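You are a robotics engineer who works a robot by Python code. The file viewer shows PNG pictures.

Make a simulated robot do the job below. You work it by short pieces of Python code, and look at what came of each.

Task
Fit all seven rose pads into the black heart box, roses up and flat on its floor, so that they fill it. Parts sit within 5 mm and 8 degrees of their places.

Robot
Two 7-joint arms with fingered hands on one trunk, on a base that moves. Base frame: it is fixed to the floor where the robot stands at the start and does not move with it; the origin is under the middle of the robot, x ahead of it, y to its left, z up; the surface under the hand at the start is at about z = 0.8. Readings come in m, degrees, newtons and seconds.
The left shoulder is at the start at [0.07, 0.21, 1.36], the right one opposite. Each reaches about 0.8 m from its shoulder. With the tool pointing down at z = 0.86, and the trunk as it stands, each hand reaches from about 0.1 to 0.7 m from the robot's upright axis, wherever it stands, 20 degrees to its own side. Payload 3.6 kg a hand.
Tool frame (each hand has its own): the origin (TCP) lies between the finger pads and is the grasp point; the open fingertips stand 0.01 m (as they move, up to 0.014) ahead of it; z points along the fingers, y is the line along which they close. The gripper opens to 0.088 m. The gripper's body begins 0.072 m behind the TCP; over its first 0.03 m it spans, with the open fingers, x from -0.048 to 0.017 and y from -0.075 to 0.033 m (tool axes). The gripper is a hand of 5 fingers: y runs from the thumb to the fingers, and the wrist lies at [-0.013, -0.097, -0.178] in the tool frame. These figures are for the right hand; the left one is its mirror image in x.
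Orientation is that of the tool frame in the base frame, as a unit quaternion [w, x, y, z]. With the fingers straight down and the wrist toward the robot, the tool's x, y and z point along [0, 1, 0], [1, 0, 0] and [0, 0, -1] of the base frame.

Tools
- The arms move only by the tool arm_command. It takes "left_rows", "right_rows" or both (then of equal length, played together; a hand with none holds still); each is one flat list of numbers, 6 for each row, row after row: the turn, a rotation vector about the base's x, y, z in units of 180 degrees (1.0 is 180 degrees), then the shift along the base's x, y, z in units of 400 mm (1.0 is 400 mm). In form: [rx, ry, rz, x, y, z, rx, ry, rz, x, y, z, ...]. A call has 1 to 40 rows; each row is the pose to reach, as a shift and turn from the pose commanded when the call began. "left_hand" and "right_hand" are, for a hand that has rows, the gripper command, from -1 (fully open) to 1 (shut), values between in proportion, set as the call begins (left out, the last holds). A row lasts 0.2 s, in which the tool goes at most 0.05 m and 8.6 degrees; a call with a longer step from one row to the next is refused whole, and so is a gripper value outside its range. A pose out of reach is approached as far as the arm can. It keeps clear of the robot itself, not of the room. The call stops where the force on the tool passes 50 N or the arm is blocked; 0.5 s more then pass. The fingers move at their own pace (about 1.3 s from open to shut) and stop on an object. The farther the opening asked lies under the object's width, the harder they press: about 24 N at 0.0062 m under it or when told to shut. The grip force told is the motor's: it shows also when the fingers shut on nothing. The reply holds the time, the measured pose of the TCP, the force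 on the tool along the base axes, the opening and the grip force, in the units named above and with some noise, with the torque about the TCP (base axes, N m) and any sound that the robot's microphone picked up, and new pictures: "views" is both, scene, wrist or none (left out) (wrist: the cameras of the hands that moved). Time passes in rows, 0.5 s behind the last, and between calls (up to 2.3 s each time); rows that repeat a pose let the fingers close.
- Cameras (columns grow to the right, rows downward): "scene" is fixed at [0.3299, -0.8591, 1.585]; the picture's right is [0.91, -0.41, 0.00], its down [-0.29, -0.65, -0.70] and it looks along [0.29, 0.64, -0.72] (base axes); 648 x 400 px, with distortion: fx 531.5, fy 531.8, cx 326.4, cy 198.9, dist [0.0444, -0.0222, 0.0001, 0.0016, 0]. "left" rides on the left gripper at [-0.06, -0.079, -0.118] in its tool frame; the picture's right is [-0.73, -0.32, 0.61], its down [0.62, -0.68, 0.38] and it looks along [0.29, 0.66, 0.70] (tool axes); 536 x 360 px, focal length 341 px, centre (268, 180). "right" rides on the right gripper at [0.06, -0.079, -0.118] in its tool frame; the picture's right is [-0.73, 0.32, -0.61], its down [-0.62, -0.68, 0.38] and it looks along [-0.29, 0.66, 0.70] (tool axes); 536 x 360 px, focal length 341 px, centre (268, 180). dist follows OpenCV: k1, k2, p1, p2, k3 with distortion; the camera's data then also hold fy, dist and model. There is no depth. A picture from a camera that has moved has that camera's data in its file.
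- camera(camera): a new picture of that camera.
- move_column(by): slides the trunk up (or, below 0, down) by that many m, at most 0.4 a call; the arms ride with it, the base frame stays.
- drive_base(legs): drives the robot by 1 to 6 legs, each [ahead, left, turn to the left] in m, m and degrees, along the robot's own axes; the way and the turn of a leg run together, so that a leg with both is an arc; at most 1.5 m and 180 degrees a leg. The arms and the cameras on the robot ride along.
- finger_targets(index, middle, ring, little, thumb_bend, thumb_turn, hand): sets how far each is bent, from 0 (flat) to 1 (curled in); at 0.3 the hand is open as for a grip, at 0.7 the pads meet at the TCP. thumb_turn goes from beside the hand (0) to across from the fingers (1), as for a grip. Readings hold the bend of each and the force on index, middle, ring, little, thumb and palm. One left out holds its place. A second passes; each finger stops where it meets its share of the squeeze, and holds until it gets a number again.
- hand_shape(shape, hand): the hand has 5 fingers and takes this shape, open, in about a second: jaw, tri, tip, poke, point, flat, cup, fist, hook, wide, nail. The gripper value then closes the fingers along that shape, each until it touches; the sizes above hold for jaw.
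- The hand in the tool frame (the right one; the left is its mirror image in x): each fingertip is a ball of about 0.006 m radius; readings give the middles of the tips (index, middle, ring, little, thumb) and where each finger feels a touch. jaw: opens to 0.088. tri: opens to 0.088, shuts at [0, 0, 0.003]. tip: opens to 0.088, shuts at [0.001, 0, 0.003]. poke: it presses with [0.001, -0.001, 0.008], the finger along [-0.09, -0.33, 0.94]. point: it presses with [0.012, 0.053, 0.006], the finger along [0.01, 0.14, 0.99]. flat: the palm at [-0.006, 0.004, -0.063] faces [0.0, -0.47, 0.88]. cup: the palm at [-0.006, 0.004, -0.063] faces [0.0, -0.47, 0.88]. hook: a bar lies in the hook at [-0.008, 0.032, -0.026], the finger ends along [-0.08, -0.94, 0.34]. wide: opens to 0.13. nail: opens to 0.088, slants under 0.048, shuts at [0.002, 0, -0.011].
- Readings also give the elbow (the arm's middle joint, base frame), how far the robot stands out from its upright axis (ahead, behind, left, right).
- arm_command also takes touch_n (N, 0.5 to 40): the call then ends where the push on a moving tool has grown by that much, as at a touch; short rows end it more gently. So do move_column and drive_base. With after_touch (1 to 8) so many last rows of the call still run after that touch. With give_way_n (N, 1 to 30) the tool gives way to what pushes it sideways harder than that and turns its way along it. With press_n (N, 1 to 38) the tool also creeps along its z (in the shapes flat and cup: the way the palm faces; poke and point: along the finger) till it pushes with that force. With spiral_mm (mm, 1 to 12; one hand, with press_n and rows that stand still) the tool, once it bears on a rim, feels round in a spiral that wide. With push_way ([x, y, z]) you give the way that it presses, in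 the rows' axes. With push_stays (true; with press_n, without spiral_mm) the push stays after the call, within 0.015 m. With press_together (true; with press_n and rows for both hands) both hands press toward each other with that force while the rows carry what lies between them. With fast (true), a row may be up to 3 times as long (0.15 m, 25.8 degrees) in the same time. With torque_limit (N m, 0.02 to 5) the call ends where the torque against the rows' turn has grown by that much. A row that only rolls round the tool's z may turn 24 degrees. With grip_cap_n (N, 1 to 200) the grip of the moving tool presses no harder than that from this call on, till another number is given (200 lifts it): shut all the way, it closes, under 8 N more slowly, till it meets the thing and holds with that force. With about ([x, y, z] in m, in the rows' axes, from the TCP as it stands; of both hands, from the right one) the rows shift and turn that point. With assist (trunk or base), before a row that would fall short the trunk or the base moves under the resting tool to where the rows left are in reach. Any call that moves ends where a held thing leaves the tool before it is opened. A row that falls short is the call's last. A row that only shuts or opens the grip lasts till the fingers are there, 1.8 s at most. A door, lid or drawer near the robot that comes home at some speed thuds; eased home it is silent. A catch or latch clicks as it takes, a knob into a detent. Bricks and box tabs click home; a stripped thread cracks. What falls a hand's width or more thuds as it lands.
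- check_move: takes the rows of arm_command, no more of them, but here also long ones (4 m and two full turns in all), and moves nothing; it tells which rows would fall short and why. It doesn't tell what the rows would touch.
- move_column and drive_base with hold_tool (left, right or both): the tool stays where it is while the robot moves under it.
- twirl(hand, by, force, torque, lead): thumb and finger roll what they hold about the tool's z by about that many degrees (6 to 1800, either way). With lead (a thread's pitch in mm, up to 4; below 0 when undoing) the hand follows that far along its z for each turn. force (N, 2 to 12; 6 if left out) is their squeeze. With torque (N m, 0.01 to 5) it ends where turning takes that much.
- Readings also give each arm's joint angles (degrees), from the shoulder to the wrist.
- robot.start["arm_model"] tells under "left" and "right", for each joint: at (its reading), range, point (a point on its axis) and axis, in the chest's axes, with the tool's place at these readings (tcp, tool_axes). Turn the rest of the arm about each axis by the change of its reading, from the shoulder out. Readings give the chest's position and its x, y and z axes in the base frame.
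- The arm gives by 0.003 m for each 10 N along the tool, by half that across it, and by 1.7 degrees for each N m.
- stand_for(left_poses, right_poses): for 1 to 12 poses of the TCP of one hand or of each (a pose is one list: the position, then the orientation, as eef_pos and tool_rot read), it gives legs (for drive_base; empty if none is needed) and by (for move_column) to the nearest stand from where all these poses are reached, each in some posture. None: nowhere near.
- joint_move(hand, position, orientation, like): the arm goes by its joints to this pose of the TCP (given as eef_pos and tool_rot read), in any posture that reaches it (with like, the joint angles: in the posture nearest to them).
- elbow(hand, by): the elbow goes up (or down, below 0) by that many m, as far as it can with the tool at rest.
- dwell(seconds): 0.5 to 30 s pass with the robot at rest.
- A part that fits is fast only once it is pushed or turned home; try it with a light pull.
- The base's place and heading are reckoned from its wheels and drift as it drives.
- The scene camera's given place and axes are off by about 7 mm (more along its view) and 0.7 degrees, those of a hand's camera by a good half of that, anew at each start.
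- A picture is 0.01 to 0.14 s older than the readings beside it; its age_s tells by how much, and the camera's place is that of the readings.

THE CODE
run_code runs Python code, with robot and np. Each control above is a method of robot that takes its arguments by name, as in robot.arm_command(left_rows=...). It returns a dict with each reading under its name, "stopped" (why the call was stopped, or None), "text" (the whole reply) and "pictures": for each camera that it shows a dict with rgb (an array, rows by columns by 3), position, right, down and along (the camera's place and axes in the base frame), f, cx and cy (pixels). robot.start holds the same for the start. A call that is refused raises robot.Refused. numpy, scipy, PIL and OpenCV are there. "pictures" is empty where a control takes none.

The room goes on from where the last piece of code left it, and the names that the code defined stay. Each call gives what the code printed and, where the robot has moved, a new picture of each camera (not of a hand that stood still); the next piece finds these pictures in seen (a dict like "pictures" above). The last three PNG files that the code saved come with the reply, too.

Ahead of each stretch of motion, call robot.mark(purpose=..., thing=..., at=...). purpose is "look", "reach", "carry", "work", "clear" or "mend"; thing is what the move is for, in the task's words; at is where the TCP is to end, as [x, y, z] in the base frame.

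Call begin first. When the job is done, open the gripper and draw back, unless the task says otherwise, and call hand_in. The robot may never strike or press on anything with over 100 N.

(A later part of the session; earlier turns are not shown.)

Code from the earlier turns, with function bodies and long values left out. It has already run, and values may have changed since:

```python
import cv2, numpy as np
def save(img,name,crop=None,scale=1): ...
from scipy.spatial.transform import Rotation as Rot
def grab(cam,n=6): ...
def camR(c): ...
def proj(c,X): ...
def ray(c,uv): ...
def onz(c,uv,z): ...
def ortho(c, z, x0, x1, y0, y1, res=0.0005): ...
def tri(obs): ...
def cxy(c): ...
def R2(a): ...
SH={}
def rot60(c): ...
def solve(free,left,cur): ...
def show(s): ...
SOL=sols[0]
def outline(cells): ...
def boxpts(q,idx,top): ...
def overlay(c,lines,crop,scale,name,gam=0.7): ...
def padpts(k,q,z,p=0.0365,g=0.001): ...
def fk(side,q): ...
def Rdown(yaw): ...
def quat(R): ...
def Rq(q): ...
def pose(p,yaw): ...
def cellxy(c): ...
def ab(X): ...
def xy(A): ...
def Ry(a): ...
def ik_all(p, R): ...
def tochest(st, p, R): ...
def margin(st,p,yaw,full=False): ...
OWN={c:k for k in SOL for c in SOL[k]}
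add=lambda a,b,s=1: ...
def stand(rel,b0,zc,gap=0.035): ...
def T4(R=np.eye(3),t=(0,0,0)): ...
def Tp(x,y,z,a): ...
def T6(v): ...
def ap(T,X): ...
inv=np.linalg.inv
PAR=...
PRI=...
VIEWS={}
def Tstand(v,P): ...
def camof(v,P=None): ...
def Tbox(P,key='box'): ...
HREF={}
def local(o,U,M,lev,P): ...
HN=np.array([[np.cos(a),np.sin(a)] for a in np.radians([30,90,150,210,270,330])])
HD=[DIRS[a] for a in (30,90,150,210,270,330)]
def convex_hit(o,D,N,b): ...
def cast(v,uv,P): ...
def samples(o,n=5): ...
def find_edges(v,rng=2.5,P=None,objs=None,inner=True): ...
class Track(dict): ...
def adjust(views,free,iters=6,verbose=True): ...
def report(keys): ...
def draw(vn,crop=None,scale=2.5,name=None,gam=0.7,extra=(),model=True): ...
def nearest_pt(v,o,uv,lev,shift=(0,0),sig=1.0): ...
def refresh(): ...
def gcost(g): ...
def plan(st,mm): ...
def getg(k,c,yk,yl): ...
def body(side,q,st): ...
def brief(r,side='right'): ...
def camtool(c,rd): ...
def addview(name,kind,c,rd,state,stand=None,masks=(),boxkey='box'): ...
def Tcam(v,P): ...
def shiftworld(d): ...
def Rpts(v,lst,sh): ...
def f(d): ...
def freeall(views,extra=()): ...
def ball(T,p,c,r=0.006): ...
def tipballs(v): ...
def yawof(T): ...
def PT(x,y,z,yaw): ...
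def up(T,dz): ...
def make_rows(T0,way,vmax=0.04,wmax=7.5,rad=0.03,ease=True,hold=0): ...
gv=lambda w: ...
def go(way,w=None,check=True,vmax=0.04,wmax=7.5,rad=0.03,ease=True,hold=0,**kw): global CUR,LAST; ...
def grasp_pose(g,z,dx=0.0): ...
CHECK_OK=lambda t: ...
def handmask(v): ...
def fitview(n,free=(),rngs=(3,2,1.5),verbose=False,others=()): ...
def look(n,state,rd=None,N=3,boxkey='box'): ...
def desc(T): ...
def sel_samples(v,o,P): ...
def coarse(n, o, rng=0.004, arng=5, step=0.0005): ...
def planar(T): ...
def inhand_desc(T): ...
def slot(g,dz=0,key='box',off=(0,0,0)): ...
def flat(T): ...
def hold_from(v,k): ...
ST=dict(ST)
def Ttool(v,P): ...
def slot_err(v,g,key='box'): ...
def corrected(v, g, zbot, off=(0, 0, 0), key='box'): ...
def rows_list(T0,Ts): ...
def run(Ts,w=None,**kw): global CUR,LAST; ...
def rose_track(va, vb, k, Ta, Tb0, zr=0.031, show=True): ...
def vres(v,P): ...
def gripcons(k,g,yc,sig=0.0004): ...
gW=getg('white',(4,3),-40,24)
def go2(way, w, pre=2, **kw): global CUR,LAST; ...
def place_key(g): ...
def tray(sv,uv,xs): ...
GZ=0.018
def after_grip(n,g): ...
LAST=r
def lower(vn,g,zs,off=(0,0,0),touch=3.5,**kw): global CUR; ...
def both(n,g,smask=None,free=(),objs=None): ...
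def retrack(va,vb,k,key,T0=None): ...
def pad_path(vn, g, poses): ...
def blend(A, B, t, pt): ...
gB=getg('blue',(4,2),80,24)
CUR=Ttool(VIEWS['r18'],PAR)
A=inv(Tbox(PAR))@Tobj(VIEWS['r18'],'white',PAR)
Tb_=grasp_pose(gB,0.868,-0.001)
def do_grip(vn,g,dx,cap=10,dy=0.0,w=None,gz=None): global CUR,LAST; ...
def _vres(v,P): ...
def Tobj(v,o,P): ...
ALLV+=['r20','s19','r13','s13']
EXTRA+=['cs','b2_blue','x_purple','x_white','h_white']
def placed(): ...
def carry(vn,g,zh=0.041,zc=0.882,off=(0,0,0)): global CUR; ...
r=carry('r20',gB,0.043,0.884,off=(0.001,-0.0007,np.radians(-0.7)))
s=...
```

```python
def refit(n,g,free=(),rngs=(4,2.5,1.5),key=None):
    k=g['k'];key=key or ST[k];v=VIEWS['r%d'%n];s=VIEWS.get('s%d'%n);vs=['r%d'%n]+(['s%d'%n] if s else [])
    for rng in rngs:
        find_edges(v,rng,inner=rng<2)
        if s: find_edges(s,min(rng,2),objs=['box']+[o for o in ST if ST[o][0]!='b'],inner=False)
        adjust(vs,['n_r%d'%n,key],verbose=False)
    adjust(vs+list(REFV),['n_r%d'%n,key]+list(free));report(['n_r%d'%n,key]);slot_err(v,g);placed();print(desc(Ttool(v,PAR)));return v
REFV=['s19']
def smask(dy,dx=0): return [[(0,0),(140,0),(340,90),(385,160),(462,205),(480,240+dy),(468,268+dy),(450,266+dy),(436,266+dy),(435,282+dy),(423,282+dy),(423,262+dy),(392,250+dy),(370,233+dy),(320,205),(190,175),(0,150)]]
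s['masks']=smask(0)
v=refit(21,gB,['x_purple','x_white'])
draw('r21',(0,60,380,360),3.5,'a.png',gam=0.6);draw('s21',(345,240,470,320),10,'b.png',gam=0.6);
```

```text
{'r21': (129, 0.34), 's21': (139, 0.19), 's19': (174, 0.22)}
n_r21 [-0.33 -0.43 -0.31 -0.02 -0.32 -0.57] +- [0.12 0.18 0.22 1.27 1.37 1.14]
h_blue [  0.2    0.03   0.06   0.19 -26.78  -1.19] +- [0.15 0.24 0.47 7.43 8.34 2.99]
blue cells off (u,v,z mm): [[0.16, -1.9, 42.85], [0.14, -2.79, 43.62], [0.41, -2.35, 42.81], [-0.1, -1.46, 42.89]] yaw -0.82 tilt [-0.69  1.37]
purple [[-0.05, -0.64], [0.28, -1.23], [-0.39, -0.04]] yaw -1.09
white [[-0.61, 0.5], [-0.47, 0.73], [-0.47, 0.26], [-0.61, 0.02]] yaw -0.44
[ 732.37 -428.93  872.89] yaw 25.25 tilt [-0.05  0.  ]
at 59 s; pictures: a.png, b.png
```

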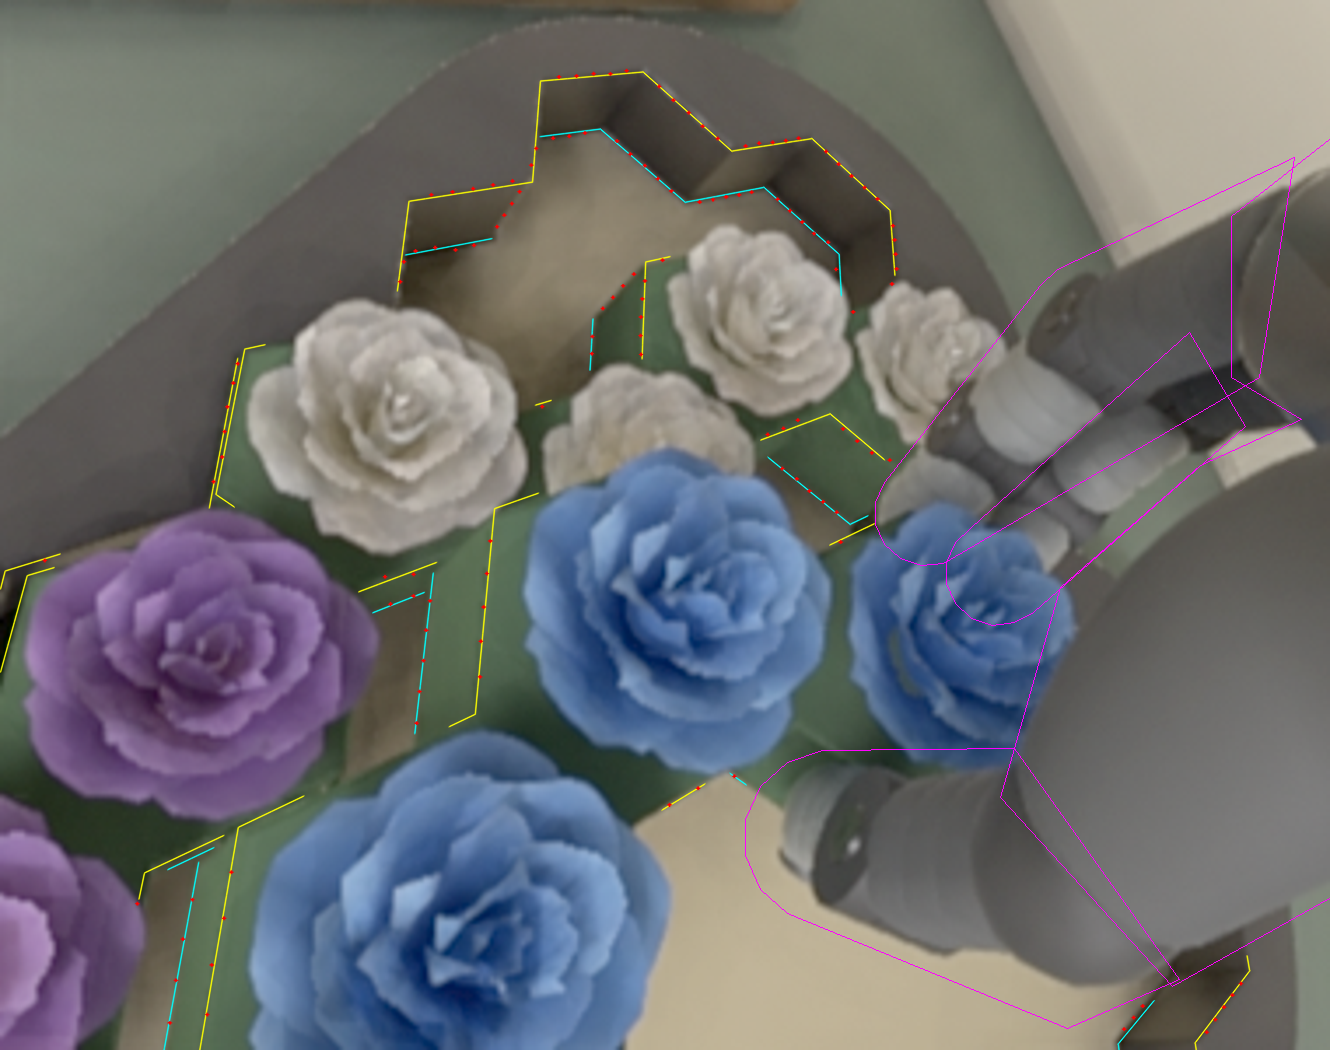

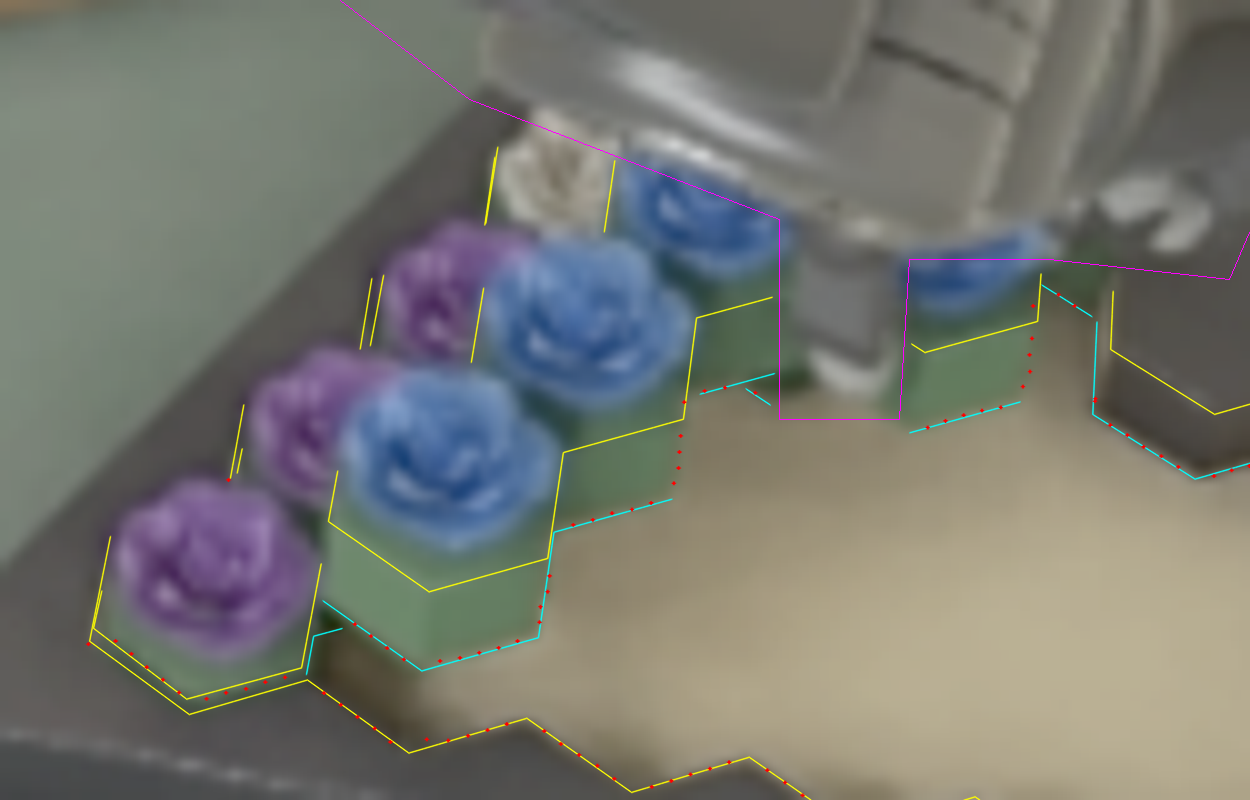

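```python
from scipy.optimize import minimize
def faces(g):
    out=[]
    for c in SOL[g['k']]:
        for n,d in zip(HN,HD):
            nb=add(c,d)
            if nb in SOL[g['k']]: continue
            o=OWN.get(nb,'rim')
            if o!='rim' and ST[o][0]!='x': continue
            for sg in (-1,1): out.append((c,o,n,cxy([c])[0]*0.036+n*0.018+sg*np.array([-n[1],n[0]])*0.0104))
    return out
def disp(q,q0,p): return R2(q[2]-q0[2])@(p-q0[:2])+q[:2]-p
def clear(g,off,F=None):
    h=cxy([g['h']])[0]*0.036;q0=np.r_[h,0];q=q0+off;out=[]
    for c,o,n,p in F or faces(g):
        gap=PAR['g'][0]+(PAR['gw'][0] if o=='rim' else PAR['g'][0]);dn=np.zeros(2) if o=='rim' else disp(PAR[ST[o]],PRI[ST[o]][0],p)
        out.append(gap+n@(dn-disp(q,q0,p)))
    return np.array(out)
def best_off(g,bonus=0.0003,reg=0.12):
    F=faces(g);b=np.array([0 if f[1]=='rim' else bonus for f in F])
    f=lambda x:np.log(np.exp(-(clear(g,x*[1e-3,1e-3,0.02],F)+b)/0.0002).sum())*0.2+reg*(x**2).sum()
    x=minimize(f,np.zeros(3)).x*[1e-3,1e-3,0.02];show_clear(g,x);return x
def show_clear(g,x):
    F=faces(g);c=clear(g,x,F)*1000;d={}
    for f,cc in zip(F,c): key=(f[0],f[1][:4],int(round(np.degrees(np.arctan2(f[2][1],f[2][0])))));d[key]=min(d.get(key,9),cc)
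    print('off',(x[:2]*1000).round(2),np.degrees(x[2]).round(2),'tightest',[(k,round(float(v),2)) for k,v in sorted(d.items(),key=lambda kv:kv[1])[:5]])
def cur_off(v,g):
    A=planar(inv(Tbox(PAR))@Tobj(v,g['k'],PAR));h=cxy([g['h']])[0]*0.036
    return np.r_[A[:2]-h,(A[2]-g['rot']*np.pi/3+np.pi)%(2*np.pi)-np.pi]
def lower(vn,g,zs,off=(0,0,0),touch=3.5,level=0.8,**kw):
    global CUR
    v=VIEWS[vn];CUR=Ttool(v,PAR);A=Tobj(v,g['k'],PAR);B=slot(g,0,off=off);cen=np.r_[cxy(SH[g['k']]).mean(0)*0.036,0.0]
    z=A[:3,2];rv=np.cross(z,[0,0,1]);A2=T4(Rot.from_rotvec(rv*level).as_matrix()@A[:3,:3])
    th=planar(B)[2]-planar(A2)[2];R=Tp(0,0,0,th)[:3,:3]@A2[:3,:3];P0=T4(R,ap(B,cen)[0]-R@cen);T0=P0@inv(A)@CUR
    robot.mark(purpose='carry',thing=g['k']+' rose pad',at=[float(x) for x in up(T0,zs[-1]/1000)[:3,3]])
    if touch: kw['touch_n']=touch
    return run([up(T0,z/1000) for z in zs],**kw)
offB=best_off(gB)
r=lower('r21',gB,(41.5,39,36,33,30,27.5,25.5),offB)
def snap(n,g,sm,free=(),**kw):
    v=look('r%d'%n,ST)
    if sm is not None: c,_=grab('scene',5);s=addview('s%d'%n,'scene',c,LAST,ST,masks=sm);s['toolview']='r%d'%n
    v=refit(n,g,free,**kw);show_clear(g,cur_off(v,g));return v
v=snap(22,gB,smask(6),['x_purple','x_white'])
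draw('r22',(0,30,380,360),3.5,'a.png',gam=0.6);draw('s22',(345,240,470,320),10,'b.png',gam=0.6);
```

```text
off [ 0.37 -0.43] -0.65 tightest [(((2, 1), 'purp', 90), 0.46), (((1, 0), 'purp', 90), 0.71), (((1, 0), 'rim', -90), 0.76), (((3, 2), 'whit', 30), 0.93), (((1, 0), 'rim', -150), 0.95)]
t 61.3 stop None pos [0.7329, -0.4269, 0.8545] yaw 25.83 tilt [-0.34  0.75] F [-0.8, -0.4, 0.2] T [0.0, 0.02, 0.0] w 0.03 grip 9.8 ff [4.3, 4.8, 0.1, 0.1, 9.2, 0.1] q [76.5, 106.3, -130.3, 75.0, -0.1, 13.9, 99.1] elbow [0.4484, -0.4744, 1.2463] chest z 1.2485
    ['right_touch: [[0.0072, 0.016, 0.0028], [-0.0068, 0.0146, 0.0023], -, -, [-0.0003, -0.0199, 0.0017]]', "right joints allow a turn about the tool's z of: [140.0, -50.0]"]
{'r22': (117, 0.31), 's22': (138, 0.21), 's19': (174, 0.22)}
n_r22 [-0.55 -0.51 -0.93  0.09 -0.92 -0.61] +- [0.1  0.18 0.19 1.28 1.29 1.12]
h_blue [  0.29   0.07  -0.29   2.11 -24.48   2.46] +- [0.16 0.25 0.5  7.66 8.74 4.14]
blue cells off (u,v,z mm): [[0.8, -0.04, 25.14], [0.8, -0.17, 25.55], [0.84, -0.11, 25.21], [0.76, 0.03, 25.08]] yaw -0.12 tilt [-0.38  0.45]
purple [[0.3, -0.44], [0.6, -0.99], [-0.01, 0.11]] yaw -1.00
white [[-0.62, 0.39], [-0.49, 0.6], [-0.5, 0.18], [-0.62, -0.03]] yaw -0.39
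[ 733.24 -426.76  855.13] yaw 25.74 tilt [-0.34  0.77]
off [ 0.79 -0.04] -0.12 tightest [(((2, 1), 'purp', 90), 0.24), (((3, 2), 'whit', 30), 0.29), (((1, 0), 'purp', 90), 0.72), (((3, 2), 'purp', 150), 0.94), (((1, 0), 'rim', -90), 0.96)]
at 61 s; pictures: scene, right, a.png, b.png
```

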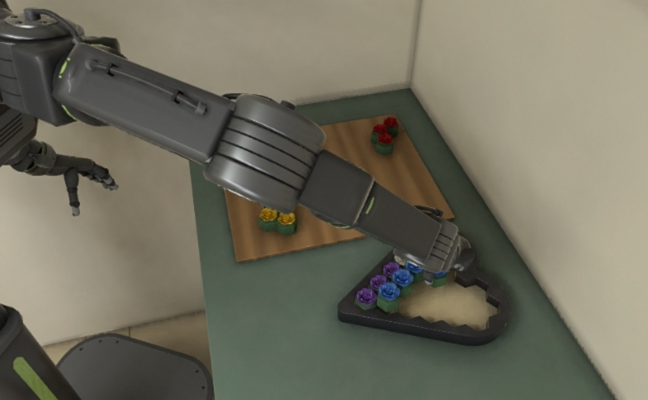

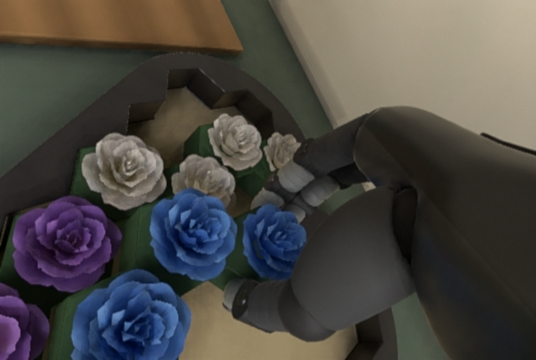

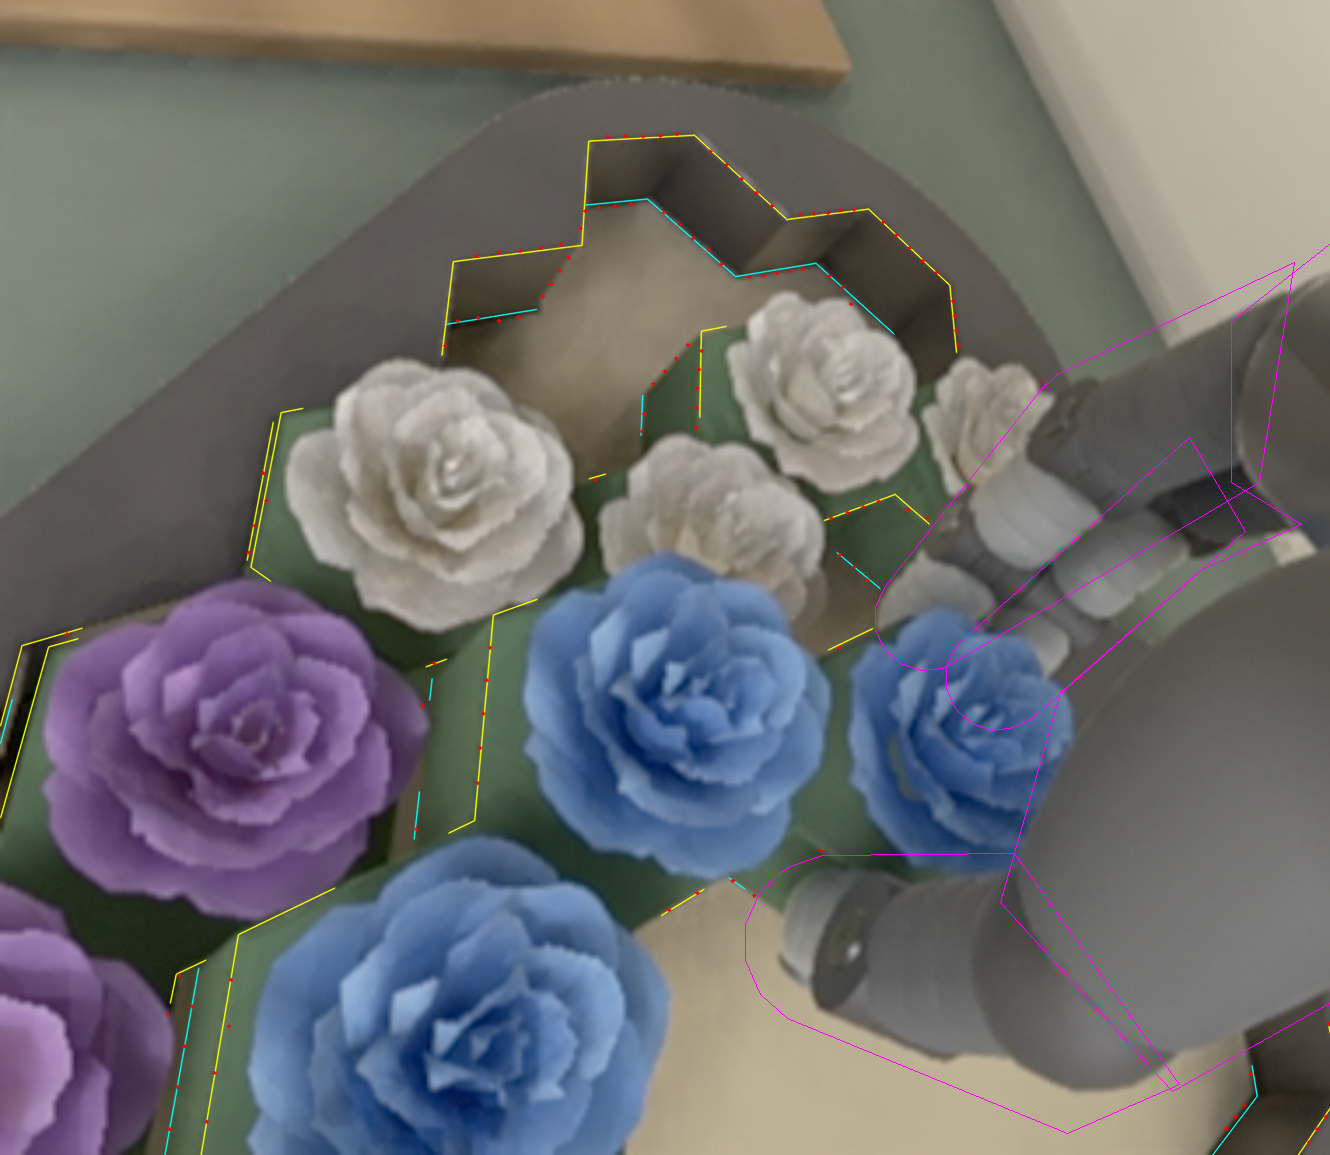

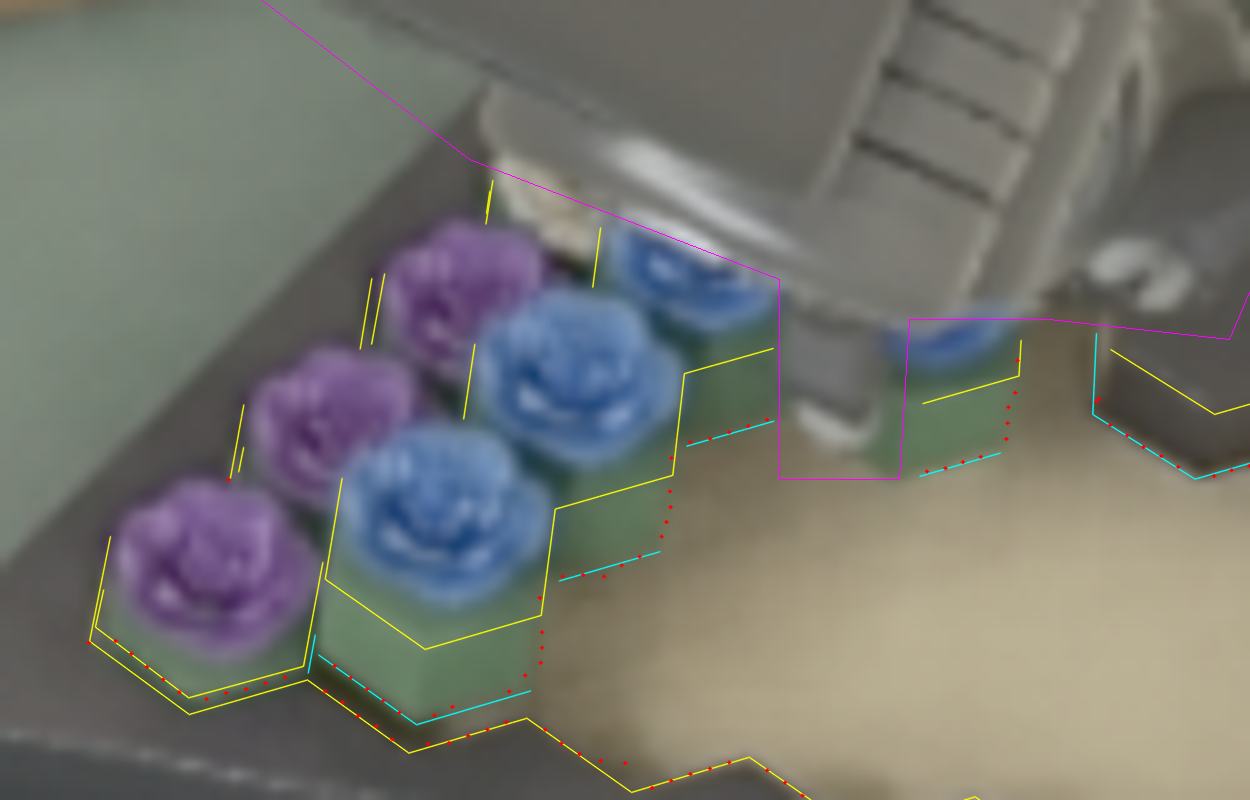

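```python
offB=best_off(gB)
r=lower('r22',gB,(24.6,23.4,22.2,21,19.8,18.6,17.2,15.5),offB,touch=2.5,level=0.5)
v=snap(23,gB,smask(10),['x_purple','x_white'])
draw('r23',(0,30,380,360),3.5,'a.png',gam=0.6);draw('s23',(345,240,470,320),10,'b.png',gam=0.6);
```

```text
off [ 0.35 -0.32] -0.61 tightest [(((2, 1), 'purp', 90), 0.6), (((1, 0), 'purp', 90), 0.82), (((3, 2), 'whit', 30), 0.82), (((1, 0), 'rim', -90), 0.87), (((1, 0), 'rim', -150), 1.0)]
t 63.3 stop None pos [0.733, -0.4292, 0.8457] yaw 25.32 tilt [-0.73  1.41] F [0.0, -1.3, -0.3] T [0.01, -0.02, -0.02] w 0.0297 grip 9.7 ff [4.2, 5.3, 0.1, 0.0, 9.6, 0.1] q [82.0, 105.4, -136.2, 72.7, 2.6, 14.8, 96.8] elbow [0.451, -0.4717, 1.2366] chest z 1.2485
    ['right_touch: [[0.0065, 0.0159, 0.002], [-0.0077, 0.016, 0.003], -, -, [-0.0002, -0.0193, 0.0018]]', "right joints allow a turn about the tool's z of: [150.0, -50.0]"]
{'r23': (108, 0.36), 's23': (129, 0.24), 's19': (174, 0.23)}
n_r23 [ 0.86  0.53 -0.08 -0.13  0.05 -0.27] +- [0.1  0.16 0.15 1.31 1.22 1.18]
h_blue [ -0.44   0.05  -0.8    7.14 -14.76  -3.35] +- [ 0.21  0.3   0.64 11.37 11.24  4.94]
blue cells off (u,v,z mm): [[0.17, -0.57, 15.82], [0.17, -1.5, 15.72], [0.44, -1.04, 16.02], [-0.09, -0.1, 15.62]] yaw -0.86 tilt [ 0.08 -0.82]
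purple [[0.3, -0.65], [0.64, -1.24], [-0.03, -0.06]] yaw -1.08
white [[-0.63, 0.31], [-0.43, 0.64], [-0.43, -0.04], [-0.63, -0.37]] yaw -0.62
[ 732.97 -428.57  845.79] yaw 25.34 tilt [-0.71  1.45]
off [ 0.16 -0.57] -0.86 tightest [(((2, 1), 'purp', 90), 0.63), (((1, 0), 'rim', -150), 0.67), (((1, 0), 'rim', -90), 0.7), (((1, 0), 'purp', 90), 0.76), (((3, 2), 'purp', 150), 1.02)]
at 63 s; pictures: scene, right, a.png, b.png
```

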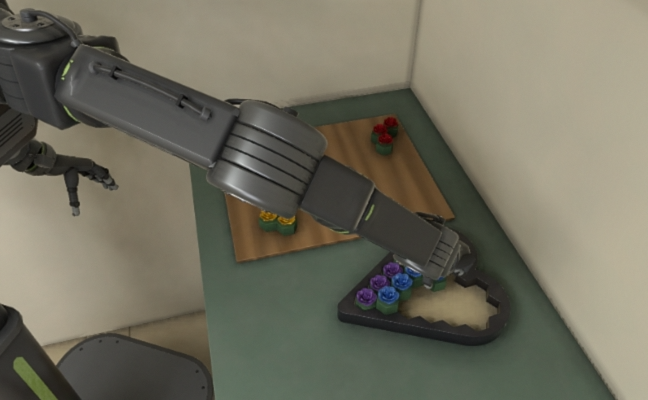

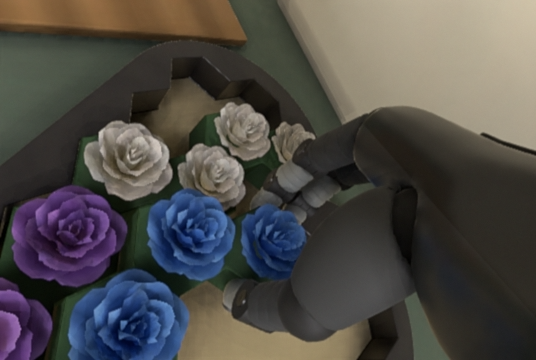

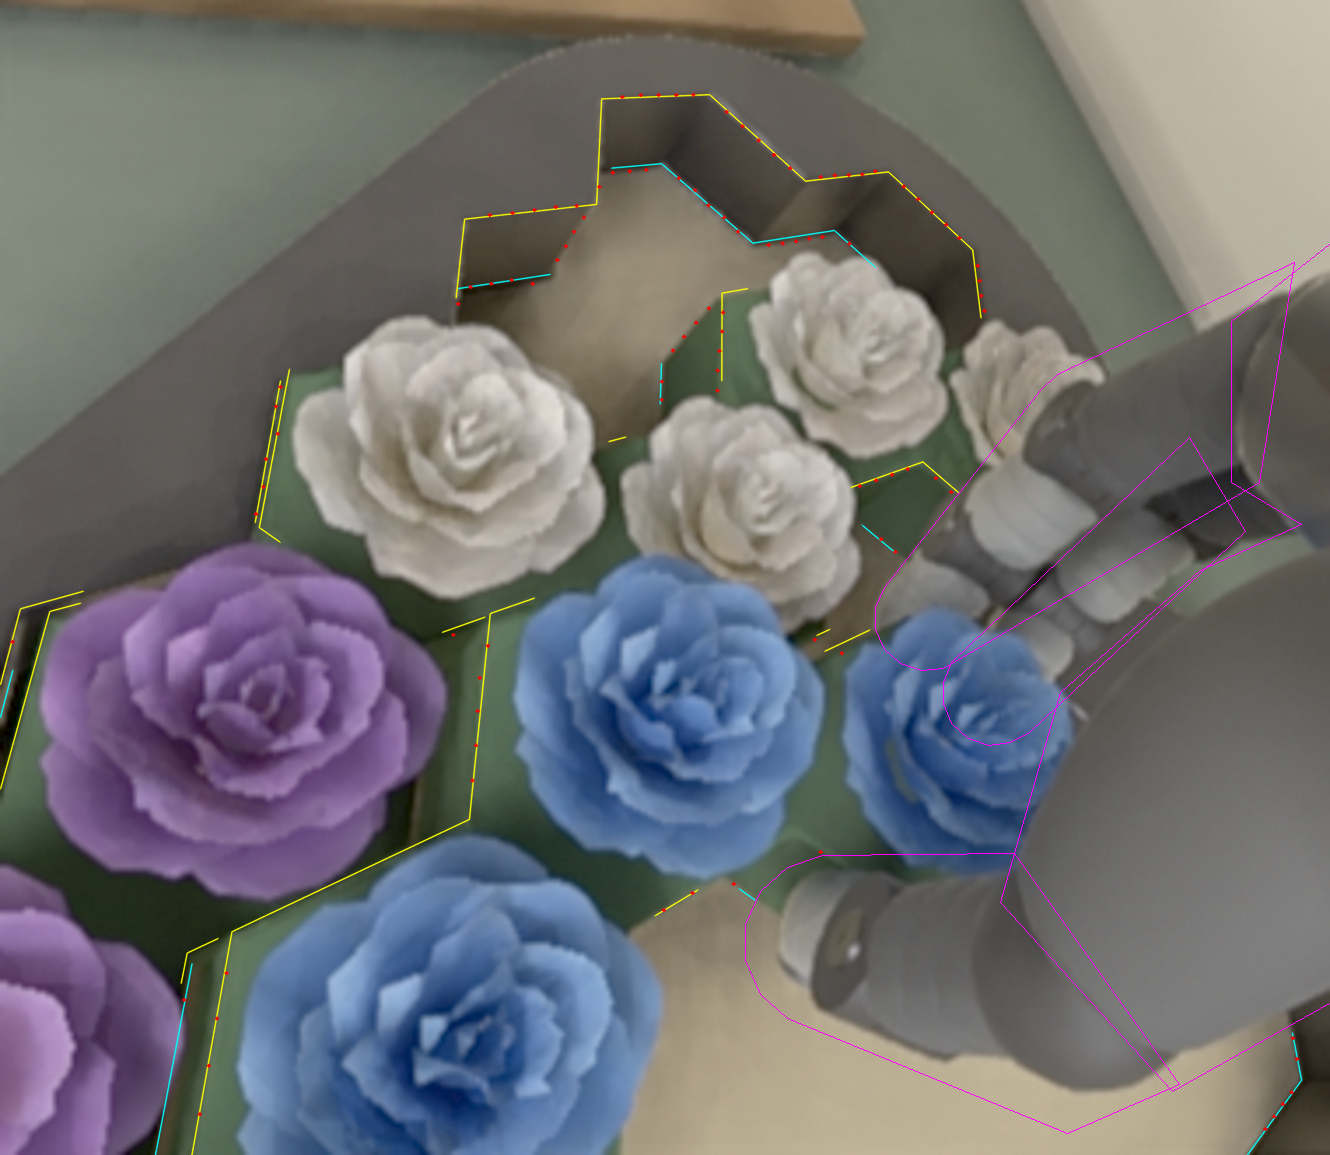

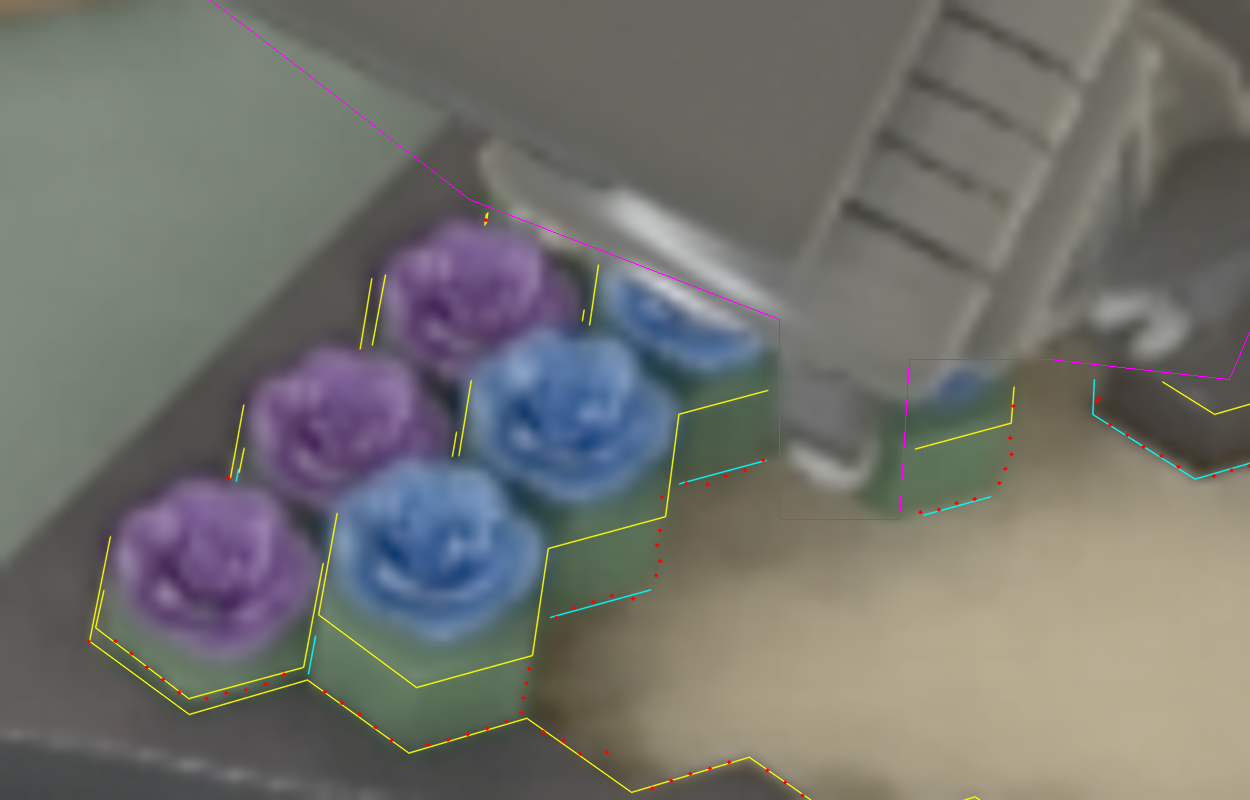

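```python
r=lower('r23',gB,(14.5,12,9,6.5,4.5,3),(-0.0003,0.0003,0.0),touch=4,level=0.3)
v=snap(24,gB,smask(15),['x_purple','x_white'])
draw('r24',(0,30,380,360),3.5,'a.png',gam=0.6);draw('s24',(345,240,470,320),10,'b.png',gam=0.6);
```

```text
t 64.9 stop None pos [0.7327, -0.4266, 0.8324] yaw 25.83 tilt [-0.53  0.88] F [-0.7, 0.4, 0.3] T [0.0, 0.0, -0.01] w 0.0296 grip 10.4 ff [4.4, 5.4, 0.0, 0.0, 9.5, 0.1] q [88.7, 104.6, -143.3, 71.4, 4.8, 14.1, 93.3] elbow [0.4558, -0.4693, 1.2287] chest z 1.2485
    ['right_touch: [[0.0077, 0.0155, 0.0028], [-0.0074, 0.0164, 0.0033], -, -, [-0.0006, -0.019, 0.0014]]', "right joints allow a turn about the tool's z of: [160.0, -50.0]"]
{'r24': (96, 0.35), 's24': (118, 0.28), 's19': (174, 0.22)}
n_r24 [ 0.99  0.32 -1.27 -0.21 -0.2   0.19] +- [0.09 0.16 0.14 1.3  1.15 1.14]
h_blue [ -0.01   0.07  -0.73   2.78 -28.46  -1.94] +- [ 0.39  0.37  0.65 13.01 20.9   8.14]
blue cells off (u,v,z mm): [[-0.29, 0.23, 2.1], [-0.29, -0.11, 2.55], [-0.19, 0.06, 2.16], [-0.39, 0.4, 2.05]] yaw -0.32 tilt [-0.41  0.55]
purple [[0.22, -0.79], [0.4, -1.11], [0.04, -0.47]] yaw -0.58
white [[-0.58, 0.39], [-0.35, 0.79], [-0.35, -0.0], [-0.59, -0.4]] yaw -0.73
[ 732.34 -426.64  832.4 ] yaw 25.80 tilt [-0.45  0.86]
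off [-0.3   0.23] -0.32 tightest [(((2, 1), 'purp', 90), -0.04), (((1, 0), 'purp', 90), 0.11), (((3, 2), 'purp', 150), 0.19), (((2, 1), 'purp', 150), 0.34), (((1, 0), 'purp', 150), 0.48)]
at 65 s; pictures: scene, right, a.png, b.png
```

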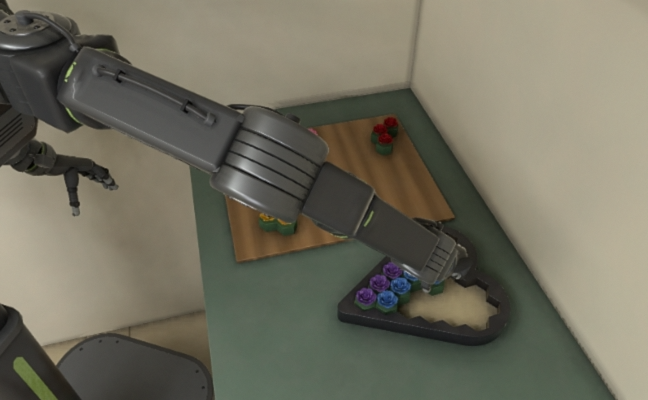

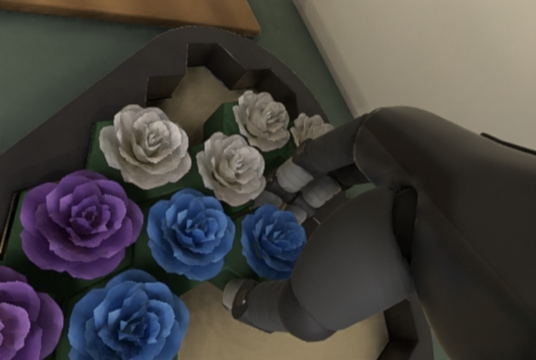

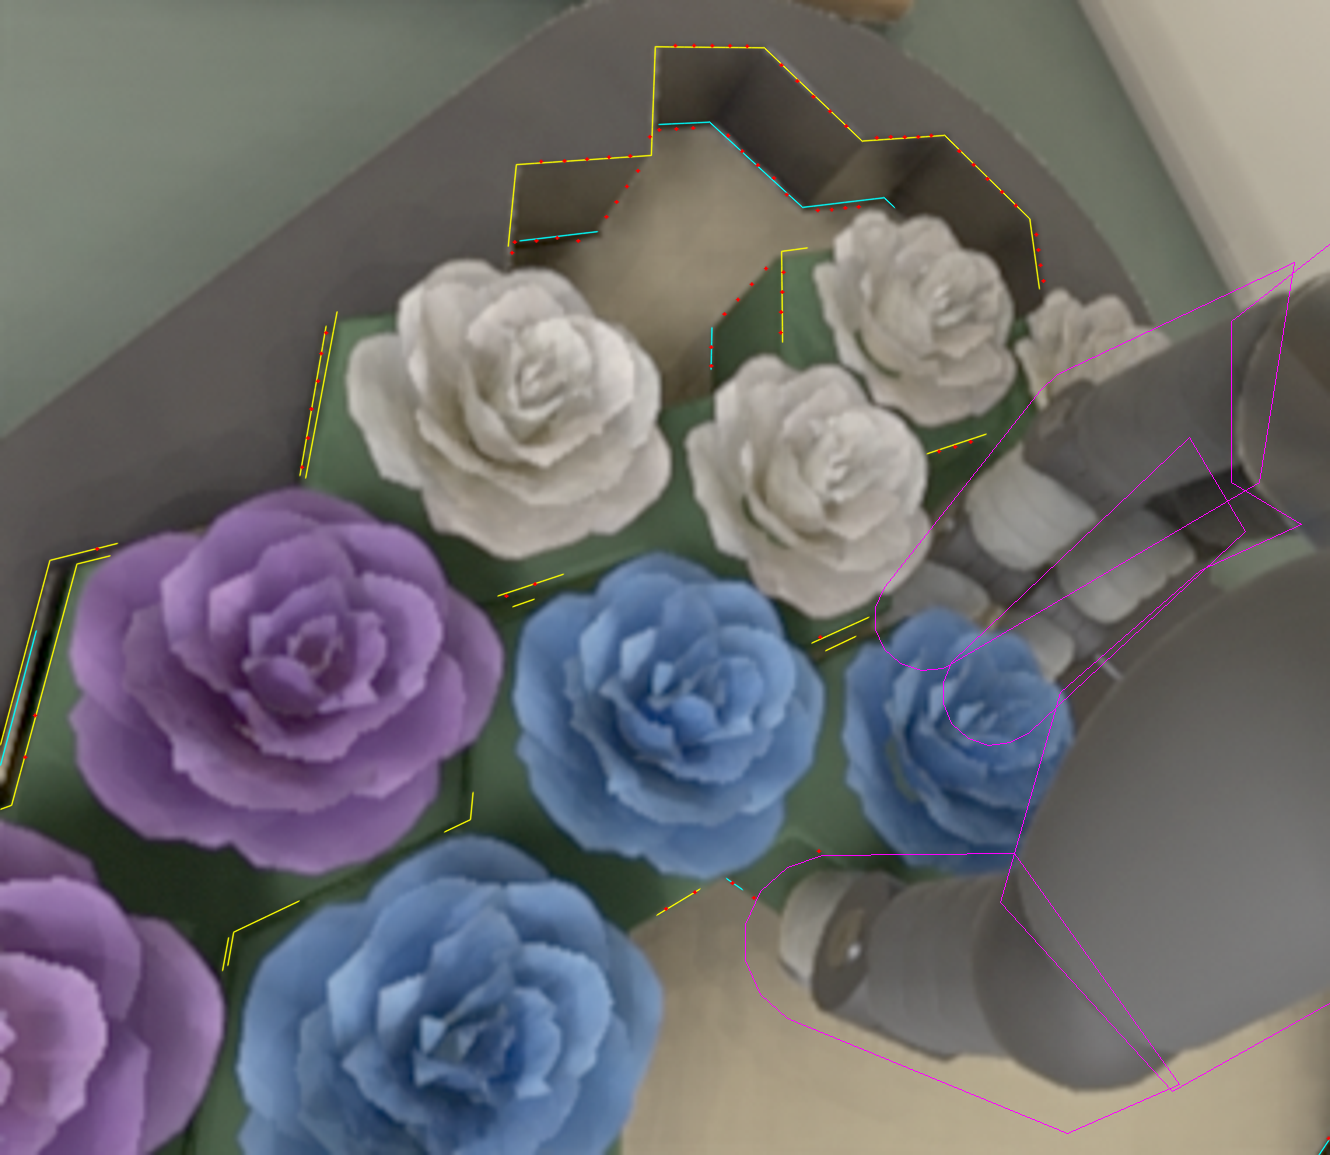

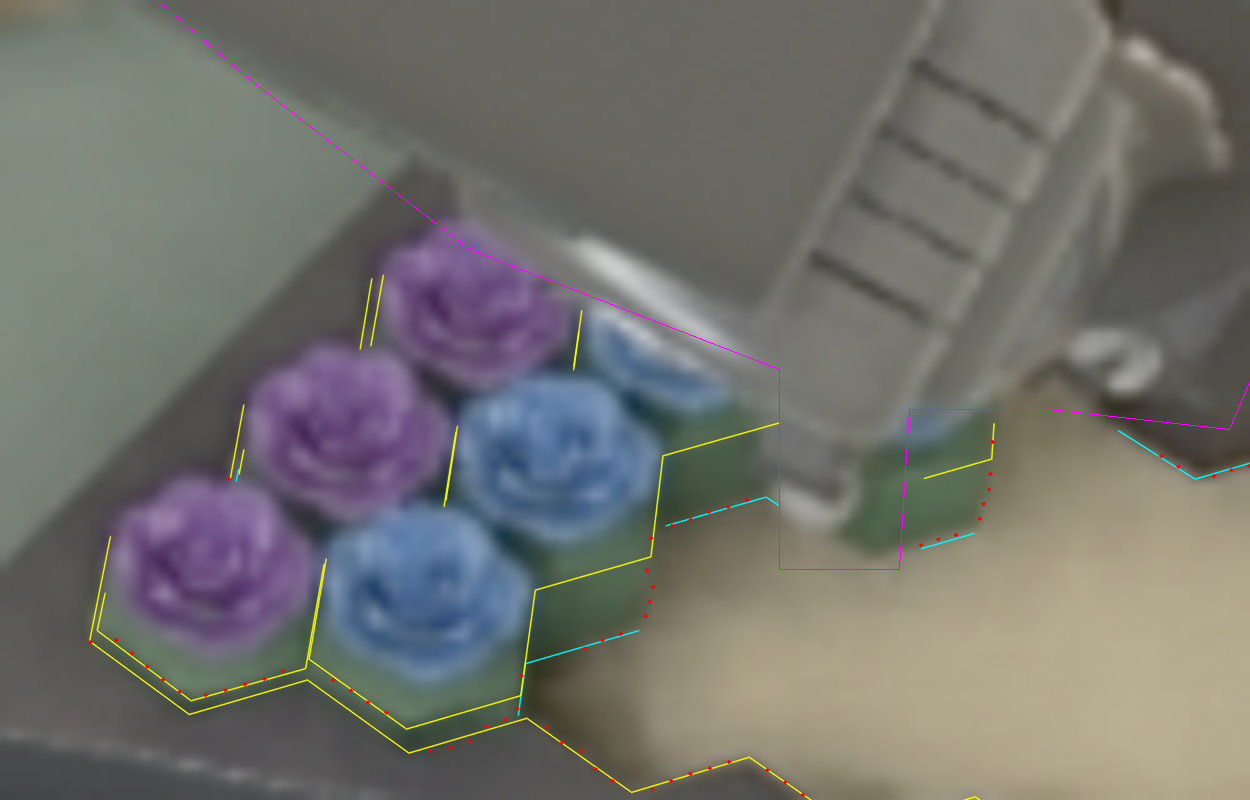

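```python
def setdown(vn,g,off=None,z_end=0.3,touch=4):
    v=VIEWS[vn];z0=np.mean(ap(inv(Tbox(PAR))@Tobj(v,g['k'],PAR),np.c_[cxy(SH[g['k']])*0.036,np.zeros(len(SH[g['k']]))])[:,2])*1000
    zs=[z_end+(z0-z_end)*f for f in (0.6,0.3,0.1,0)]
    return lower(vn,g,zs,cur_off(v,g) if off is None else off,touch=touch,level=0,grip_cap_n=3)
r=setdown('r24',gB,(-0.0003,0.0003,np.radians(-0.1)));print(r['right_fingertips'])
refresh();gY=getg('yellow',(3,0),140,24);print(gY['pk'],gY['yk'],gY['yl'])
Ty=grasp_pose(gY,0.868);Tyg=grasp_pose(gY,0.8275)
rows=make_rows(CUR,[up(CUR,0.052),up(Ty,0.014),Ty,Tyg],rad=0.014);print(len(rows)//6,robot.check_move(right_rows=rows)['text'])
Tpl=PT(*gY['pl'],0.835,gY['yl'])
rows=make_rows(CUR,[up(CUR,0.052),up(Ty,0.014),Tyg,up(Ty,0.014),up(Tpl,0.05),Tpl],0.05,12,rad=0.002,ease=False);print(len(rows)//6,robot.check_move(right_rows=rows)['text'])
```

```text
t 66.3 stop None pos [0.7325, -0.427, 0.8291] yaw 26.25 tilt [-0.54  0.87] F [0.5, 0.1, 0.5] T [-0.04, -0.03, 0.02] w 0.0302 grip 3.2 ff [1.5, 2.2, 0.0, 0.1, 3.6, 0.0] q [89.9, 104.4, -144.5, 70.8, 5.1, 14.7, 92.7] elbow [0.4553, -0.4709, 1.223] chest z 1.2485
    ['right_touch: [[0.008, 0.0162, 0.0026], [-0.0071, 0.0165, 0.0029], -, -, [-0.0005, -0.0191, 0.0029]]', "right joints allow a turn about the tool's z of: [160.0, -50.0]"]
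[[0.0078, 0.0198, 0.0034], [-0.0076, 0.0201, 0.0036], [-0.0208, -0.0054, -0.0524], [-0.0304, -0.006, -0.0573], [0.0, -0.0239, 0.0035]]
[ 0.5511 -0.1622] 141.98843073567662 25.365542128686087
20 every row is in reach
right fingertips at the last pose, as now bent (base frame): [[0.53, -0.156, 0.825], [0.54, -0.145, 0.825], [0.568, -0.149, 0.88], [0.574, -0.142, 0.885], [0.57, -0.177, 0.825]]
24 every row is in reach
right fingertips at the last pose, as now bent (base frame): [[0.71, -0.462, 0.832], [0.716, -0.475, 0.832], [0.7, -0.499, 0.887], [0.703, -0.507, 0.892], [0.673, -0.488, 0.832]]
at 66 s; pictures: scene
```

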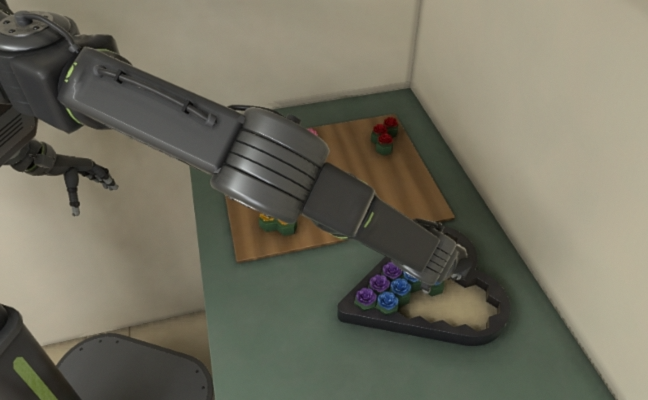

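```python
def note_placed(vn,g):
    A=inv(Tbox(PAR))@Tobj(VIEWS[vn],g['k'],PAR);key=place_key(g);q=planar(A);PAR[key][:2]=q[:2];PAR[key][2]+=(q[2]-PAR[key][2]+np.pi)%(2*np.pi)-np.pi
note_placed('r24',gB)
robot.mark(purpose='reach',thing='yellow rose pad',at=[float(x) for x in Tyg[:3,3]])
r=go2([up(CUR,0.052),up(Ty,0.014),Ty],0.046,rad=0.014)
if r:
    print(r['right_fingertips']);v=look('r25',ST);fitview('r25');report(['n_r25']);print(desc(Ttool(v,PAR)));draw('r25',None,2.2,'a.png',extra=tipballs(v));
    c,_=grab('scene',5);s=addview('s25','scene',c,LAST,ST,masks=[]);draw('s25',(325,210,525,360),6,'b.png');
```

```text
22 rows t 71.9 stop None pos [0.5509, -0.163, 0.8691] yaw 142.31 tilt [0. 0.] F [-0.4, 0.4, -0.7] T [0.0, 0.0, 0.02] w 0.0464 grip 0.0 ff [0.0, 0.0, 0.0, 0.1, 0.0, 0.0] q [57.7, 89.4, -96.0, 102.2, -53.4, 53.6, 74.5] elbow [0.5141, -0.4094, 1.228] chest z 1.2476
    ["right joints allow a turn about the tool's z of: [50.0, -120.0]"]
[[0.0079, 0.0291, 0.0038], [-0.0073, 0.029, 0.0026], [-0.0211, -0.0058, -0.0473], [-0.0315, -0.0069, -0.0519], [0.0001, -0.0302, 0.003]]
{'r25': (77, 0.24)}
n_r25 [-0.61  0.24 -0.8   0.15 -0.55 -2.42] +- [0.08 0.12 0.29 1.45 1.24 0.77]
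[ 551.86 -160.75  868.32] yaw 142.38 tilt [-0.04 -0.15]
at 72 s; pictures: scene, right, a.png, b.png
```

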